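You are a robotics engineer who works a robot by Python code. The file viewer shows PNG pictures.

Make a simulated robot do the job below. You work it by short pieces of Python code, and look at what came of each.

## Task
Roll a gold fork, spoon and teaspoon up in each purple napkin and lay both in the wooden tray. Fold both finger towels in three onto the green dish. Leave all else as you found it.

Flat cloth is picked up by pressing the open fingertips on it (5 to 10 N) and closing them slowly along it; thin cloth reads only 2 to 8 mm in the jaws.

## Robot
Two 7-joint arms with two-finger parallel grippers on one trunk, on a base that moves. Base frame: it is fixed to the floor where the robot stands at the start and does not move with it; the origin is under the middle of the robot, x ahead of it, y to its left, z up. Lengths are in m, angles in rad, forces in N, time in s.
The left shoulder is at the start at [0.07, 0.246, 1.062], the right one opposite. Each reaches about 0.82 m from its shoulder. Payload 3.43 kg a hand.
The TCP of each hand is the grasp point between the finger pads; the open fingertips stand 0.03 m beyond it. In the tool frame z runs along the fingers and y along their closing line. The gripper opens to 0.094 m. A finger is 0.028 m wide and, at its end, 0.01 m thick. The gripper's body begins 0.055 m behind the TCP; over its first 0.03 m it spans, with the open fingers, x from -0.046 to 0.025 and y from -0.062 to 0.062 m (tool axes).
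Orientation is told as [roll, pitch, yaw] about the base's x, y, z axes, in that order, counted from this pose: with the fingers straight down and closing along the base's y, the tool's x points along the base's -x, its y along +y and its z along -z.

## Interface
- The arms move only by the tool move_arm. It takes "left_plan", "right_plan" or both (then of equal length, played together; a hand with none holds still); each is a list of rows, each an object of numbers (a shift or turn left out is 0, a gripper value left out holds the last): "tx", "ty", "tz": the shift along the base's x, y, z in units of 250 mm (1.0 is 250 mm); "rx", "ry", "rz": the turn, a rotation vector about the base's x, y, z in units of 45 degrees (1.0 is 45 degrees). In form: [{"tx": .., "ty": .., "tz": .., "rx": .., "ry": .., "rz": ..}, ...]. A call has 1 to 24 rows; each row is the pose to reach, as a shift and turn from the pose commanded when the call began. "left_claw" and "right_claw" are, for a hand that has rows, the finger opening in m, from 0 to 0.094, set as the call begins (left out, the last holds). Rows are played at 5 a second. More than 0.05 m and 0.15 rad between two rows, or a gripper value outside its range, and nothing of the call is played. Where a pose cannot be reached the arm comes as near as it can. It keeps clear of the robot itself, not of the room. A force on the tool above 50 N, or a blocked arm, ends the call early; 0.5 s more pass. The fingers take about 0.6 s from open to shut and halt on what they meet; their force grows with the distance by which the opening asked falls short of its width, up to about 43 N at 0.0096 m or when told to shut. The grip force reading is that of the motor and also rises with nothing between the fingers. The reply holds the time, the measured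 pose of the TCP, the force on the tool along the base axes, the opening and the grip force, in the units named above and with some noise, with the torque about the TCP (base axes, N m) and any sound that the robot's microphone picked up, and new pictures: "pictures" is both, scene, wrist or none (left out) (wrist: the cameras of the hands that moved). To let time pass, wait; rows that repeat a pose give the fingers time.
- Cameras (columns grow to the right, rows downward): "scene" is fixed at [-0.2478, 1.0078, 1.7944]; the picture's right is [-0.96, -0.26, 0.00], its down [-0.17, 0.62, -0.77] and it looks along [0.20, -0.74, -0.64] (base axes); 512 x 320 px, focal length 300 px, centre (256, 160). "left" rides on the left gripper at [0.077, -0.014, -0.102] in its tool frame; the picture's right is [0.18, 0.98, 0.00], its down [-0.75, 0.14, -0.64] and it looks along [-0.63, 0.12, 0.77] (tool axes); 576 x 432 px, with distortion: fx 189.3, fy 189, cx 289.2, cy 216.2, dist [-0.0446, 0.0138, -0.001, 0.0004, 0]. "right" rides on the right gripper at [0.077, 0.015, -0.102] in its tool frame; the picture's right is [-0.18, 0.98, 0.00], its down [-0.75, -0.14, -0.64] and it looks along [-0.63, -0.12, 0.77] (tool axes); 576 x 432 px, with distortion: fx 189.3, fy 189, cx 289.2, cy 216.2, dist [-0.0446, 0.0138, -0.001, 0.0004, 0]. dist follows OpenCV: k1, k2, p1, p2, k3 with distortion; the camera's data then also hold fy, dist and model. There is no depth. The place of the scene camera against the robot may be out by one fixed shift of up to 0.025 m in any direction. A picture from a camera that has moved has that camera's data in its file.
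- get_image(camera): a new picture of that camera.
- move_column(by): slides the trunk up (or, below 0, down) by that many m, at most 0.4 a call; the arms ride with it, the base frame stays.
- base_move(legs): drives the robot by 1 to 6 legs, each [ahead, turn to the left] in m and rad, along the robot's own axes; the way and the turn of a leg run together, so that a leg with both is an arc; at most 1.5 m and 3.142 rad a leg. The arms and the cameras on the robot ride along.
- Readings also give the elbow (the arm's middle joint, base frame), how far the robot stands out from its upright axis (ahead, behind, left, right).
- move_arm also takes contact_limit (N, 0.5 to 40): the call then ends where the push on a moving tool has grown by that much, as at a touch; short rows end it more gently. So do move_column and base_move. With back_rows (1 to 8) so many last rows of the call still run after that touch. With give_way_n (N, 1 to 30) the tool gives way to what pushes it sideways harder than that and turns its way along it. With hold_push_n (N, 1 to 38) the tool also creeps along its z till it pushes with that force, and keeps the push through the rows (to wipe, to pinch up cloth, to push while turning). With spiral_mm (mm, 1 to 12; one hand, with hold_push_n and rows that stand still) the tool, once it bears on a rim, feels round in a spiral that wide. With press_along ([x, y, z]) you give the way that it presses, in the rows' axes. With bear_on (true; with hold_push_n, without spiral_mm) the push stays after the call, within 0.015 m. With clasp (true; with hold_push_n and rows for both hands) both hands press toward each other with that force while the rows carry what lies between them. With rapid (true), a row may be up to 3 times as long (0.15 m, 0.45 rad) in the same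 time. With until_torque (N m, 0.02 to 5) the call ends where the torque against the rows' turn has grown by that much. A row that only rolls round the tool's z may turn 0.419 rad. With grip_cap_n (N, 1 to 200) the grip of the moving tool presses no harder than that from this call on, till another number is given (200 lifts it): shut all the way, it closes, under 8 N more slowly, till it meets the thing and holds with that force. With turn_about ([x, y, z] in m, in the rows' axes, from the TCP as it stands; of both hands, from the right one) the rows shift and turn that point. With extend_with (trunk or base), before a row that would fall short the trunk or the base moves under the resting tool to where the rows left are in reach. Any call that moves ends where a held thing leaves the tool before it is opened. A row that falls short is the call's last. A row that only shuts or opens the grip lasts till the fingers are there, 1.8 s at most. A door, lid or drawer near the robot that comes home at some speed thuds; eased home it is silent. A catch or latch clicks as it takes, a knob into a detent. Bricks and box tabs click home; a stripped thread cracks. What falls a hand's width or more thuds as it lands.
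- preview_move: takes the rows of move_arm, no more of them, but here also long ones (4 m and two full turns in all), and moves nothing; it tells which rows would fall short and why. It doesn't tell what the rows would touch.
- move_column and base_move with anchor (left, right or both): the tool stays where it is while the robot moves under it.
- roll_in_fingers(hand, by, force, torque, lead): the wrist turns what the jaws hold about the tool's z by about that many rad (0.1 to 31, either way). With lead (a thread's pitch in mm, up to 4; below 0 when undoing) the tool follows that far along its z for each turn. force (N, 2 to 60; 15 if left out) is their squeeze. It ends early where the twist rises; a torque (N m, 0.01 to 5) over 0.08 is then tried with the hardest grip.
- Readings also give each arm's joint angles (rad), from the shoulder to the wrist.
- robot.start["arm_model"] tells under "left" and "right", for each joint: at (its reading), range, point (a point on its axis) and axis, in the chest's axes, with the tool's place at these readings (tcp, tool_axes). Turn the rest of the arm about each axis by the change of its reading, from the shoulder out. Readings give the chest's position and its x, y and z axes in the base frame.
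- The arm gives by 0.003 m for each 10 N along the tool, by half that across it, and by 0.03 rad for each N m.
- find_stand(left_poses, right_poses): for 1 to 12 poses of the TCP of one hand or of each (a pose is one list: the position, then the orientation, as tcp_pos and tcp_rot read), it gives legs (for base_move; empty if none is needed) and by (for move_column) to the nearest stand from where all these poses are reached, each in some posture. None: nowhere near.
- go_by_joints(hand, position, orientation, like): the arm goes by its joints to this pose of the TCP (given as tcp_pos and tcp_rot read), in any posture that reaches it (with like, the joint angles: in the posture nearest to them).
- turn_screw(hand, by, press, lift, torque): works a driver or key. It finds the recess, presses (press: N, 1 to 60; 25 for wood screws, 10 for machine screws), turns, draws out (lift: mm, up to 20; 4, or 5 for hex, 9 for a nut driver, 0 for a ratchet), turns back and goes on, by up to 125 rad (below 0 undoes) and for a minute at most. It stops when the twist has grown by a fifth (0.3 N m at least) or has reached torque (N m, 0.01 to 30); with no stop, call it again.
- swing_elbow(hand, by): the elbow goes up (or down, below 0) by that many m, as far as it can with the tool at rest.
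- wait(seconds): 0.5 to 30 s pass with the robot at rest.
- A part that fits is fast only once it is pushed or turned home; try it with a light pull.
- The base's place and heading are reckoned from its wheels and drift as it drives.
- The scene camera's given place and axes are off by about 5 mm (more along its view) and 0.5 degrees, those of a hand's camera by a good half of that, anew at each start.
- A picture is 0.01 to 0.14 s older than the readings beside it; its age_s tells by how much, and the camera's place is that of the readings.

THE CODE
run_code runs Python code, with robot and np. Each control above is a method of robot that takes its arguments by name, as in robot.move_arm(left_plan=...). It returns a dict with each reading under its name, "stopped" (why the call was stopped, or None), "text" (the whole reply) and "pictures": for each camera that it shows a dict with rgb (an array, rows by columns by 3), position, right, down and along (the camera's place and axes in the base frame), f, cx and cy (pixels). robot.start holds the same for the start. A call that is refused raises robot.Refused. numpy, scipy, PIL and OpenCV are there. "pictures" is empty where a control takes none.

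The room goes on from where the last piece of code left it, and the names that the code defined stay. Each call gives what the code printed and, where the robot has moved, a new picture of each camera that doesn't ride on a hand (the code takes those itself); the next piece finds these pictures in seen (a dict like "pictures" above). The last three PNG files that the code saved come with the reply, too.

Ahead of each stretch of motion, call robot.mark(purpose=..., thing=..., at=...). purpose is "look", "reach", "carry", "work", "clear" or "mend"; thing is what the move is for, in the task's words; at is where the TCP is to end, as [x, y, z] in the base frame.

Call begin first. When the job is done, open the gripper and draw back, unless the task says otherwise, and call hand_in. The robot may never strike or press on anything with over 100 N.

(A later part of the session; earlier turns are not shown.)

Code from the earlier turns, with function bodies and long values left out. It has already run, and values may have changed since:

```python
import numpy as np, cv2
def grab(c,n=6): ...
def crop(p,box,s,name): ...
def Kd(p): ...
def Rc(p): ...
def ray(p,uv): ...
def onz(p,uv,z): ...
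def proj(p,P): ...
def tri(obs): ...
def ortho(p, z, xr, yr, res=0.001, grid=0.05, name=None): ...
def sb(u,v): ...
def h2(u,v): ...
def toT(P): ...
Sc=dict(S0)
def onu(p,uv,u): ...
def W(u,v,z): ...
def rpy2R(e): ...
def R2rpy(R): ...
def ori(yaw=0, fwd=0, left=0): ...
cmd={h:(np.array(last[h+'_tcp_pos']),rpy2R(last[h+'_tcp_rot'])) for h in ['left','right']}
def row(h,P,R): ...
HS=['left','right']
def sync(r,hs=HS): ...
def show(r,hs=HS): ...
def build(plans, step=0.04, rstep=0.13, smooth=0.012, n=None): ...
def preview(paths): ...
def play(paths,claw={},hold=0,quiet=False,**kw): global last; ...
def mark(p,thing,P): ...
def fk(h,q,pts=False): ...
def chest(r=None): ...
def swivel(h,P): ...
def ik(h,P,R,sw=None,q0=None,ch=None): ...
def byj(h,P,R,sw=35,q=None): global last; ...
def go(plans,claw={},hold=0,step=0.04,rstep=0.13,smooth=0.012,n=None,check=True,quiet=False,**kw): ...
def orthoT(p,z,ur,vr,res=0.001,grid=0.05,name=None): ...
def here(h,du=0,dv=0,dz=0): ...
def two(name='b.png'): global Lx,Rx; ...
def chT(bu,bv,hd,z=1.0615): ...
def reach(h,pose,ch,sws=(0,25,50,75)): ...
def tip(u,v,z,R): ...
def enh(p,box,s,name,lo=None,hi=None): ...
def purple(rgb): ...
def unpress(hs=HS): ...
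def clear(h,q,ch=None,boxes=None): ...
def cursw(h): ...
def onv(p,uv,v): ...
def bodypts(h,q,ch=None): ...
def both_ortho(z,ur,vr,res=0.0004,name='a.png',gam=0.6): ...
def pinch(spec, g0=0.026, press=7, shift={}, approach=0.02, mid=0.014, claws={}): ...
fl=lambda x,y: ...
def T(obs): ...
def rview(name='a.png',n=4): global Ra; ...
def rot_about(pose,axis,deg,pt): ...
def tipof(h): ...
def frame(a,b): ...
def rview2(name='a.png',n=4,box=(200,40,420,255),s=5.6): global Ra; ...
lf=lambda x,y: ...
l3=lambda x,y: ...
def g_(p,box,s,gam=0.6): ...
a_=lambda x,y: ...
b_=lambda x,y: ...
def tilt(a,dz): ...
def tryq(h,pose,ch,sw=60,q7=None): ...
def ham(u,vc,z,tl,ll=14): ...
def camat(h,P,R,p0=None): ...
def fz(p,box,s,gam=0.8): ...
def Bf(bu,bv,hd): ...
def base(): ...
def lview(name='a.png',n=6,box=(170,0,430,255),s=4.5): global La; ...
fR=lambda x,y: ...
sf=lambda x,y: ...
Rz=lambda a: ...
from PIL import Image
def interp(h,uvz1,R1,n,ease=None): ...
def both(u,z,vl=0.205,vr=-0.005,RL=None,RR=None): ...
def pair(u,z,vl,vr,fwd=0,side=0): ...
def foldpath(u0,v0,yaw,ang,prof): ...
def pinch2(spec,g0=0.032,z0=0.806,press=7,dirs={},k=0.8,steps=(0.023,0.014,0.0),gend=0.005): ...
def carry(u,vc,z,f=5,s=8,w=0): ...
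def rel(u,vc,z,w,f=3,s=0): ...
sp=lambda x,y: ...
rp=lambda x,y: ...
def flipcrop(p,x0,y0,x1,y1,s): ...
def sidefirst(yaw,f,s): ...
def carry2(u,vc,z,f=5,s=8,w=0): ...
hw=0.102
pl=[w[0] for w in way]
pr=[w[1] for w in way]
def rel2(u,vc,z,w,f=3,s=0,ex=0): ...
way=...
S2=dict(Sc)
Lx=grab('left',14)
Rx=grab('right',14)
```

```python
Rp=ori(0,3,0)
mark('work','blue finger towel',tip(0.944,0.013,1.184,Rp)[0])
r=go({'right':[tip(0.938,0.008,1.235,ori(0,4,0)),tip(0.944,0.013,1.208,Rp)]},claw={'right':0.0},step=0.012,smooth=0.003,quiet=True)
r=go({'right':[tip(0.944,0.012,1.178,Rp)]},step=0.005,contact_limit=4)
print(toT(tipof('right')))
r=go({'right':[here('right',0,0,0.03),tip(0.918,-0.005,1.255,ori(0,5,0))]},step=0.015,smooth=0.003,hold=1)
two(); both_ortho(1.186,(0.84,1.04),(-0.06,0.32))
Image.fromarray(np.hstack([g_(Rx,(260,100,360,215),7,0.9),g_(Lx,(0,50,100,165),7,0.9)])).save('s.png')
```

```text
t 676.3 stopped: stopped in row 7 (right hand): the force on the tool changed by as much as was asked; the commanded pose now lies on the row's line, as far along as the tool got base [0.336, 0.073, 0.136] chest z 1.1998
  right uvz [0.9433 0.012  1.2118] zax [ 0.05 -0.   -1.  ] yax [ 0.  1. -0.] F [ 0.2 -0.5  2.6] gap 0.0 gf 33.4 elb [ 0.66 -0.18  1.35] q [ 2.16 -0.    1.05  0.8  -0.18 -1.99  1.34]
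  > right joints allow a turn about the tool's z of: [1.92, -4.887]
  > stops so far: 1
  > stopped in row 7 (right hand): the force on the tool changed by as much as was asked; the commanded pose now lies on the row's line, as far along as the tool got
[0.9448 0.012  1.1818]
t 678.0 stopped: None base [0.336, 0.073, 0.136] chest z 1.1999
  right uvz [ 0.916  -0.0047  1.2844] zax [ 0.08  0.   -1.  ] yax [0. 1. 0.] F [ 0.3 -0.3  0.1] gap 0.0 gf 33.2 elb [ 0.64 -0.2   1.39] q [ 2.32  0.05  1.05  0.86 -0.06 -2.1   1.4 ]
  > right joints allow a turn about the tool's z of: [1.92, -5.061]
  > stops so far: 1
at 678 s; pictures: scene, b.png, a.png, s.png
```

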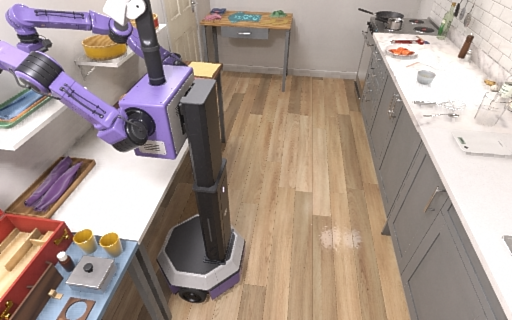

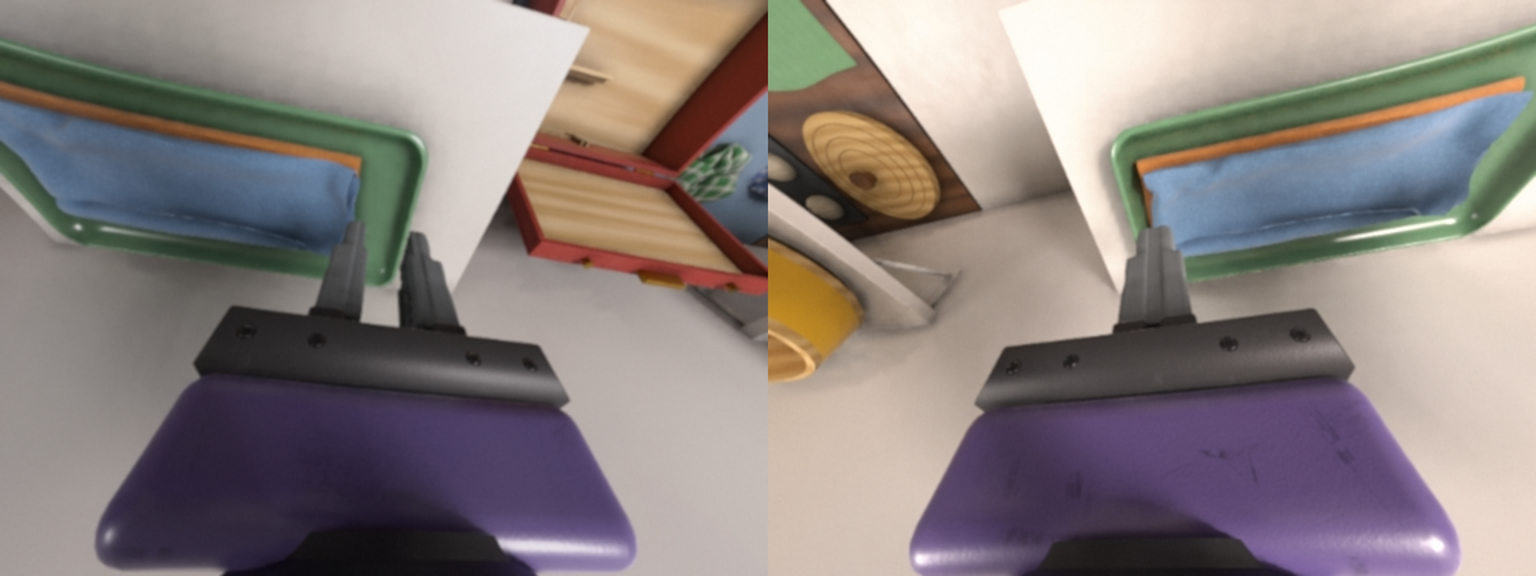

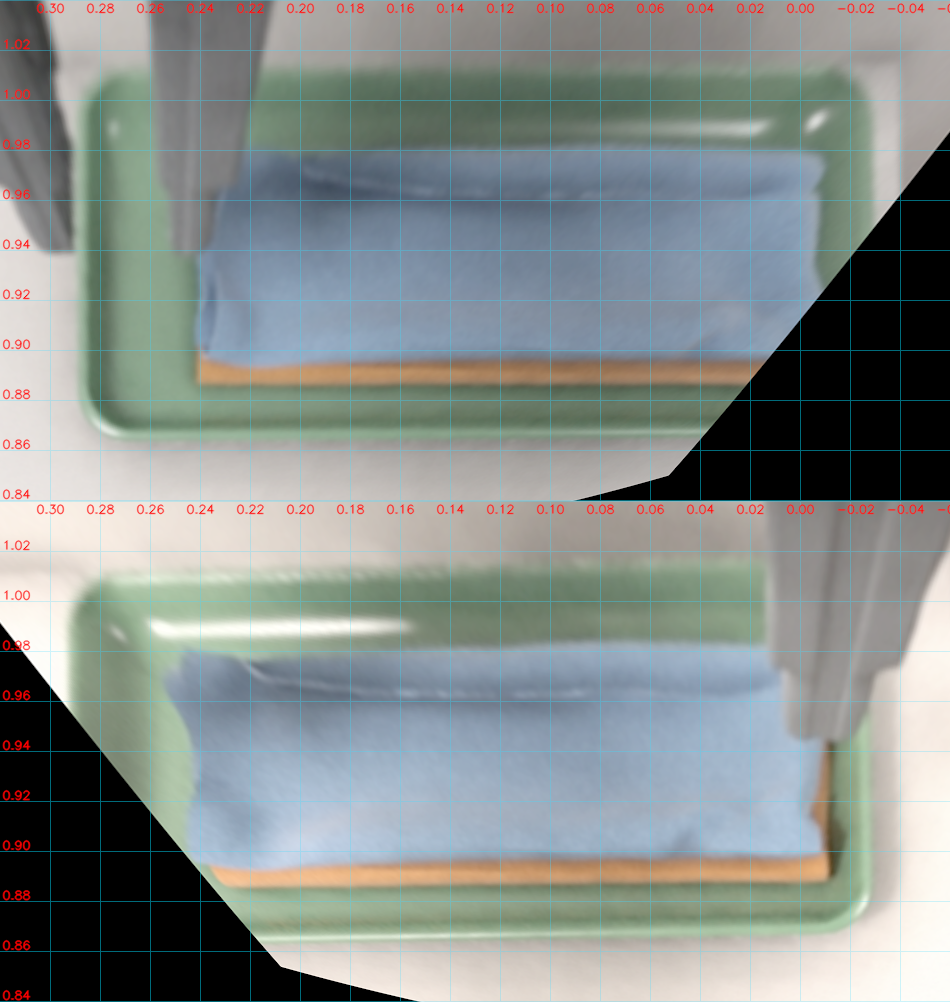

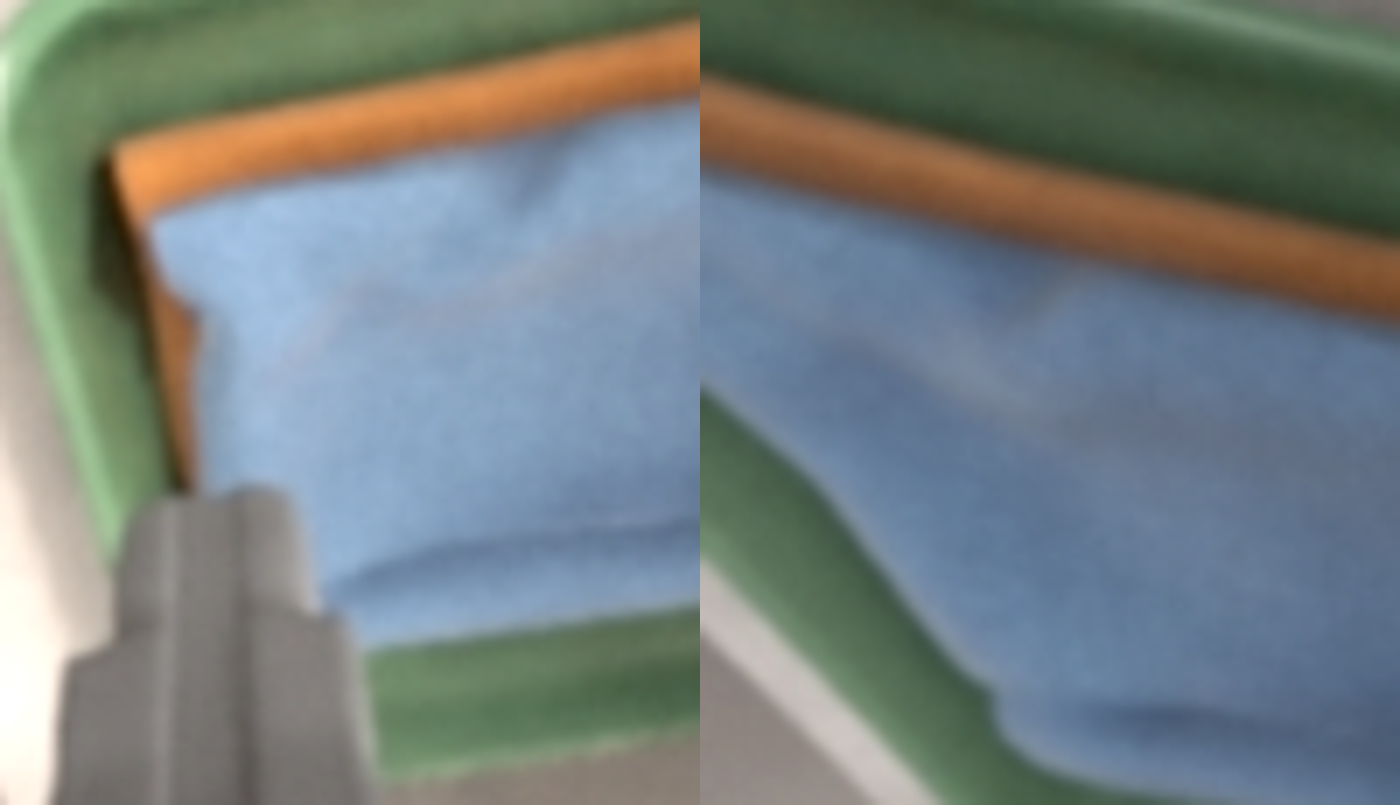

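```python
Rp=ori(0,4,0)
mark('work','blue finger towel',tip(0.957,0.221,1.183,Rp)[0])
r=go({'left':[tip(0.945,0.235,1.24,ori(0,5,0)),tip(0.957,0.221,1.21,Rp)]},claw={'left':0.0},step=0.014,smooth=0.003,quiet=True)
r=go({'left':[tip(0.957,0.221,1.178,Rp)]},step=0.005,contact_limit=4,quiet=True)
print(r['stopped'],toT(tipof('left')),r['left_contact_force'])
mark('clear','blue finger towel',tip(0.87,0.24,1.27,ori(0,8,0))[0])
r=go({'left':[here('left',0,0,0.035),tip(0.87,0.24,1.27,ori(0,8,0))],'right':[here('right',-0.01,0,0.003),tip(0.87,0.02,1.27,ori(0,10,0))]},step=0.02,smooth=0.004,hold=1)
two(); both_ortho(1.186,(0.84,1.04),(-0.06,0.32))
S2=dict(Sc);S2['rgb']=grab('scene',8)['rgb'];crop(S2,(0,65,80,140),12,'s.png')
```

```text
stopped in row 7 (left hand): the force on the tool changed by as much as was asked; the commanded pose now lies on the row's line, as far along as the tool got [0.9586 0.2211 1.1822] [0.1, 1.1, 3.2]
t 684.6 stopped: None base [0.336, 0.073, 0.136] chest z 1.2002
  left uvz [0.8658 0.2397 1.2994] zax [ 0.14  0.   -0.99] yax [-0.  1.  0.] F [0.3 1.  0.1] gap 0.0 gf 30.4 elb [0.52 0.35 1.46] q [ 2.83  0.26  0.45  1.39  0.11 -1.73  0.9 ]
  right uvz [0.8649 0.0197 1.2996] zax [ 0.17  0.   -0.99] yax [-0.  1.  0.] F [ 0.1 -1.4  0. ] gap 0.0 gf 33.1 elb [ 0.6  -0.22  1.42] q [ 2.49  0.13  1.06  1.16 -0.13 -1.92  1.47]
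  > left joints allow a turn about the tool's z of: [5.061, -2.618]
  > right joints allow a turn about the tool's z of: [2.094, -5.236]
  > stops so far: 1
at 685 s; pictures: scene, b.png, a.png, s.png
```

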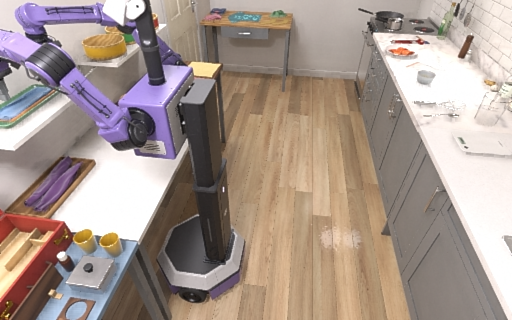

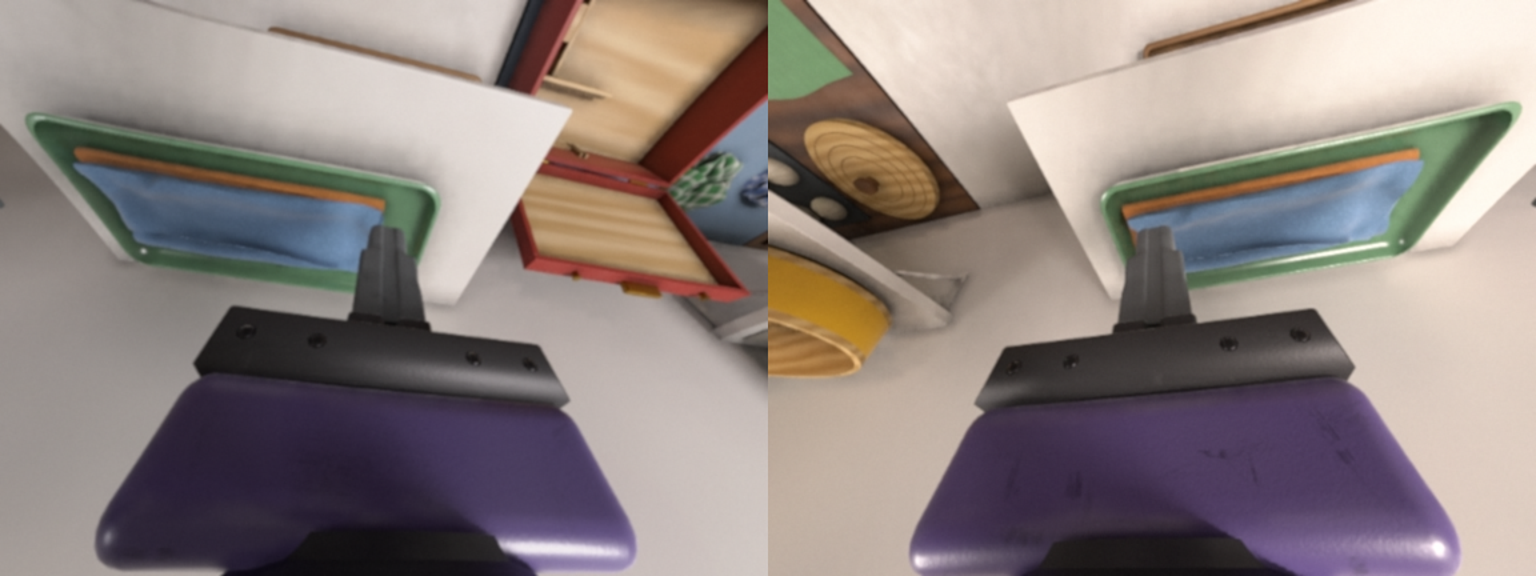

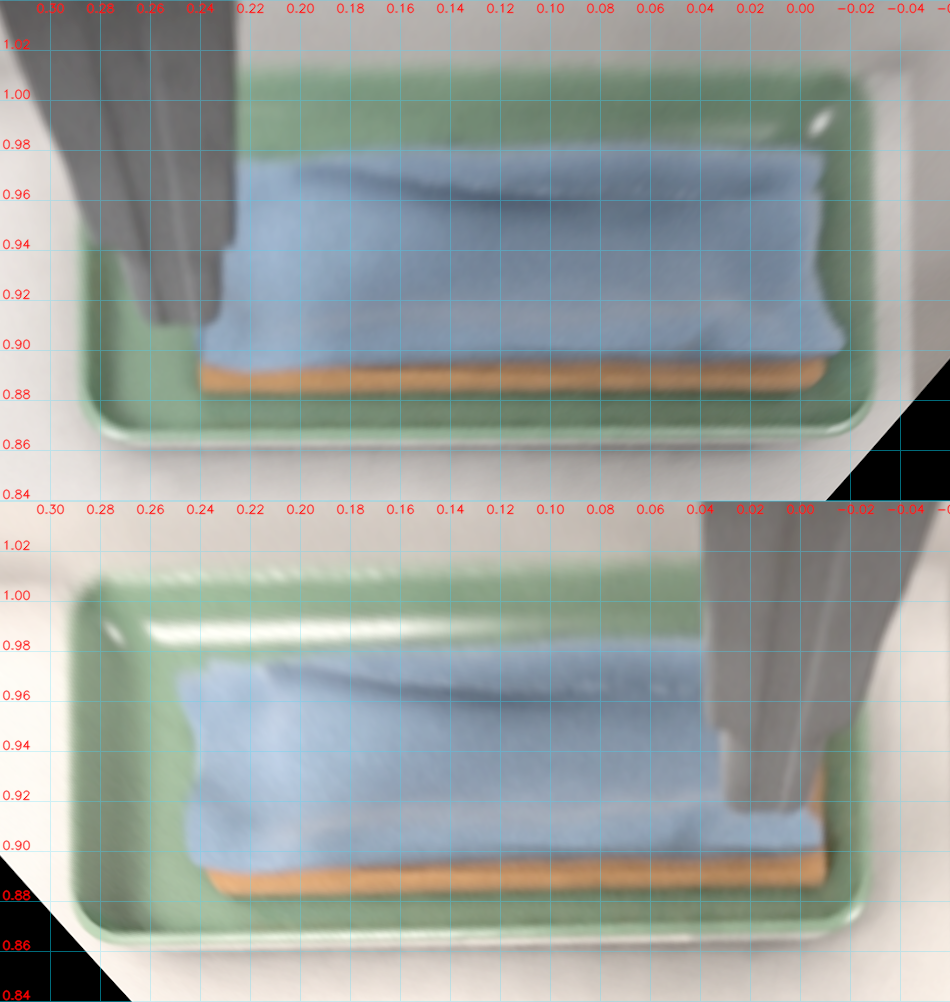

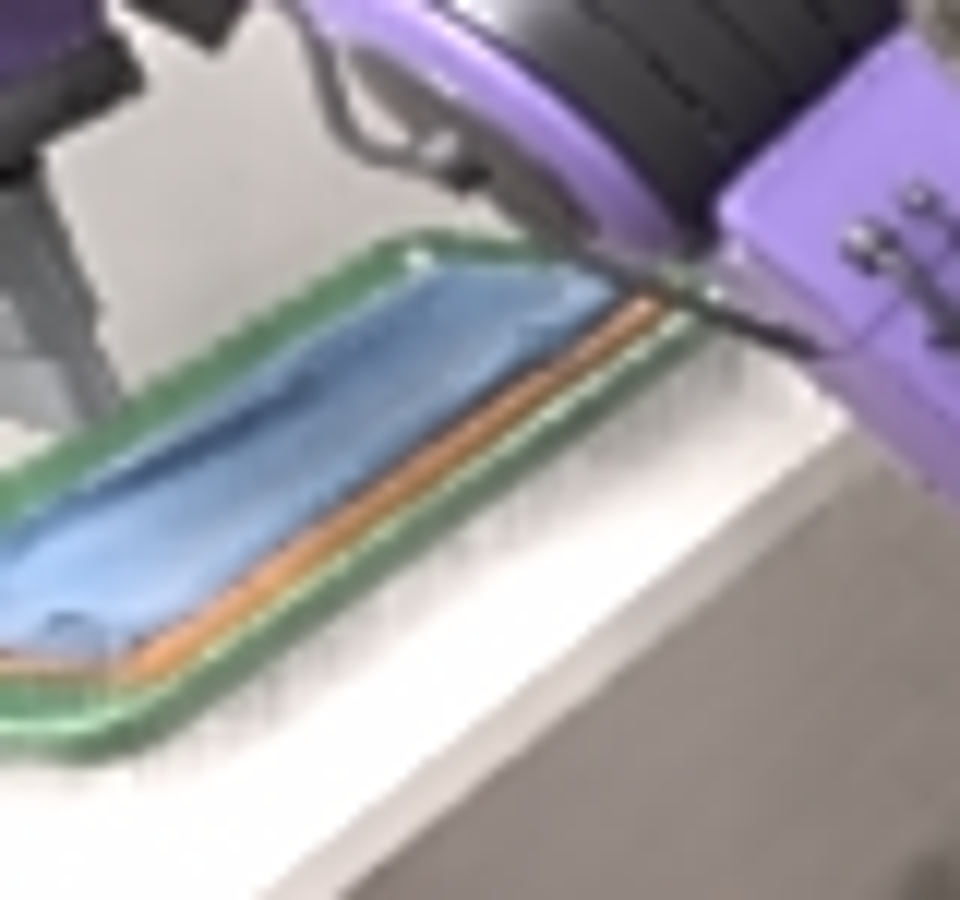

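```python
mark('clear','finger towels',W(0.60,0.25,1.30))
r=go({'left':[tip(0.81,0.25,1.275,ori(0,8,0))],'right':[tip(0.81,-0.01,1.275,ori(0,8,0))]},claw={'left':0.08,'right':0.08},step=0.02,quiet=True)
r=robot.base_move(legs=[[-0.21,0.0]]);last=r;sync(r);show(r,HS)
two()
s=grab('scene',10);Image.fromarray(s['rgb']).resize((1536,960),Image.LANCZOS).save('s.png')
both_ortho(0.82,(0.78,1.04),(-0.02,0.42))
```

```text
t 688.5 stopped: None base [0.1309, 0.0496, 0.131] chest z 1.2003
  left uvz [0.5957 0.249  1.3044] zax [ 0.14  0.   -0.99] yax [-0.  1.  0.] F [-0.1  1.2  0.1] gap 0.0798 gf 0.0 elb [0.27 0.4  1.46] q [ 2.96  0.47  0.56  1.63 -0.01 -1.78  1.07]
  right uvz [ 0.5961 -0.0115  1.3043] zax [ 0.14  0.01 -0.99] yax [-0.  1.  0.] F [ 0.2 -1.7  0.3] gap 0.0801 gf 0.1 elb [ 0.36 -0.27  1.44] q [ 2.61  0.3   1.08  1.45 -0.09 -1.92  1.56]
  > stops so far: 1
at 688 s; pictures: scene, b.png, s.png, a.png
```

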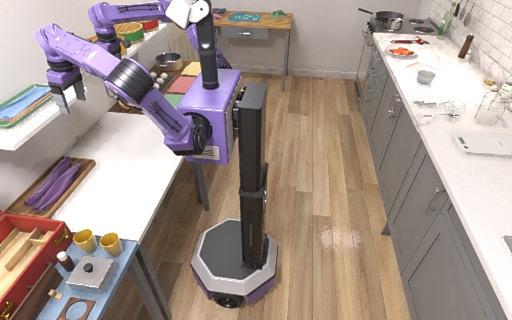

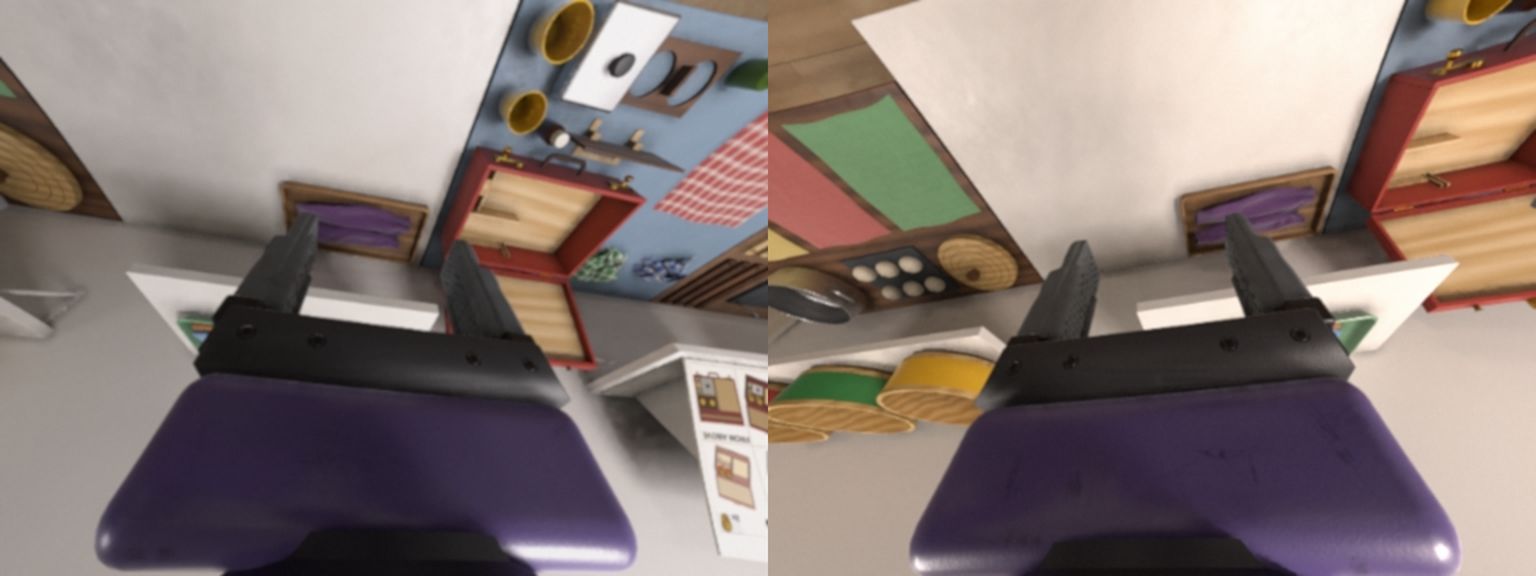

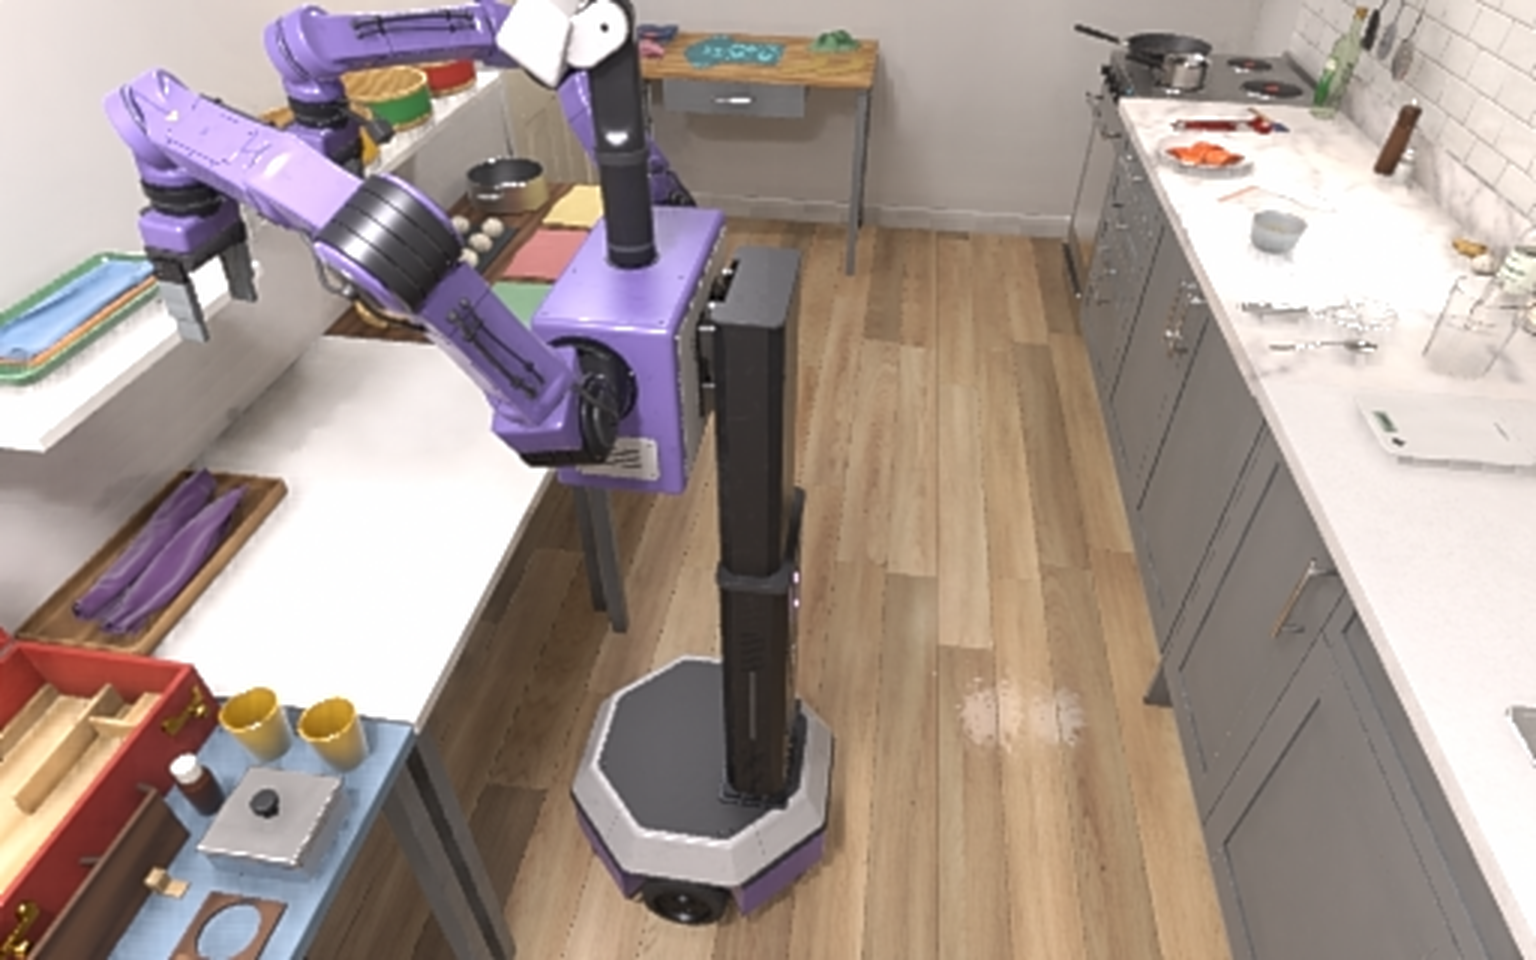

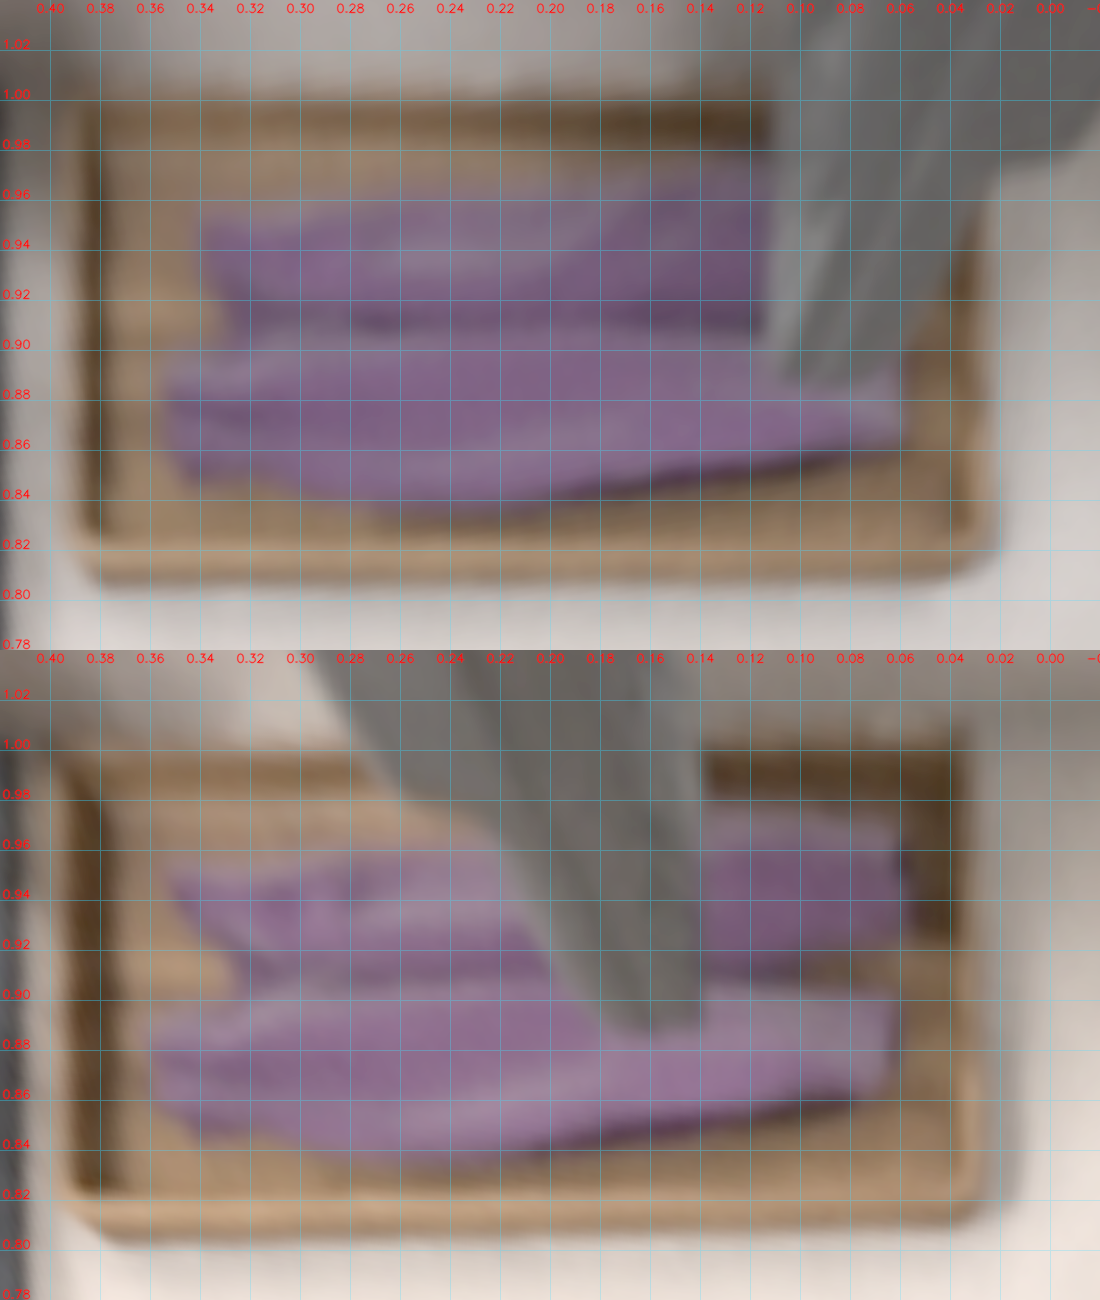

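```python
s0=robot.start['pictures']['scene']['rgb']
a=np.hstack([s0[:,:260],s['rgb'][:,:260]])
Image.fromarray(a).resize((1560,960),Image.LANCZOS).save('s.png')
```

```text
at 688 s; pictures: s.png
```

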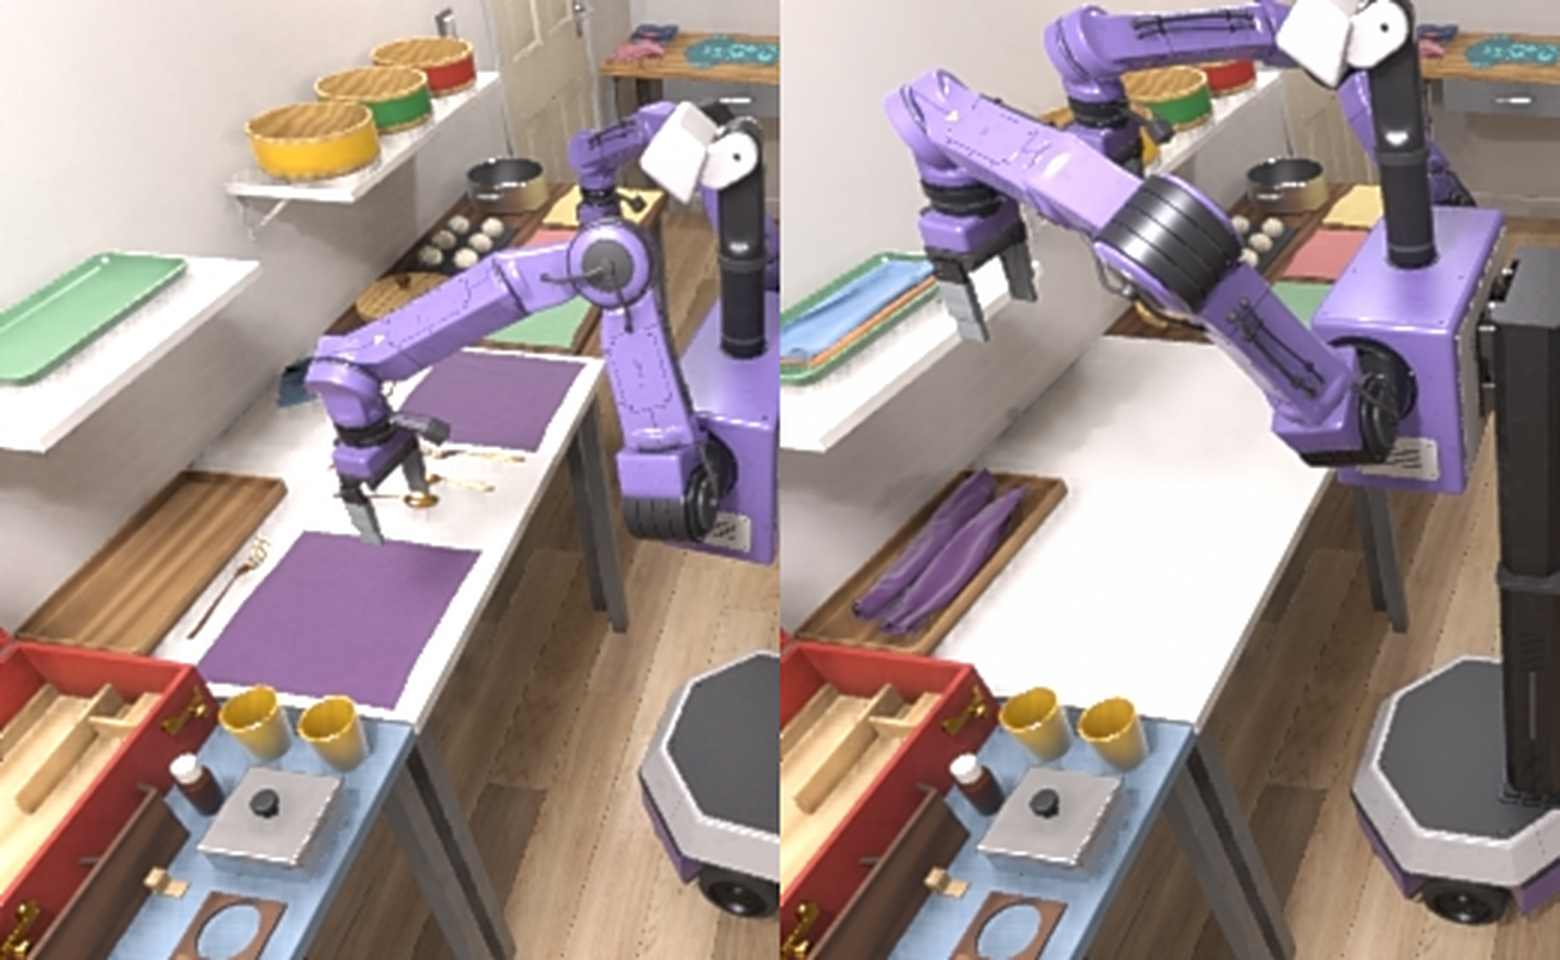

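Request:
hand_in()

```text
Handed in.
```

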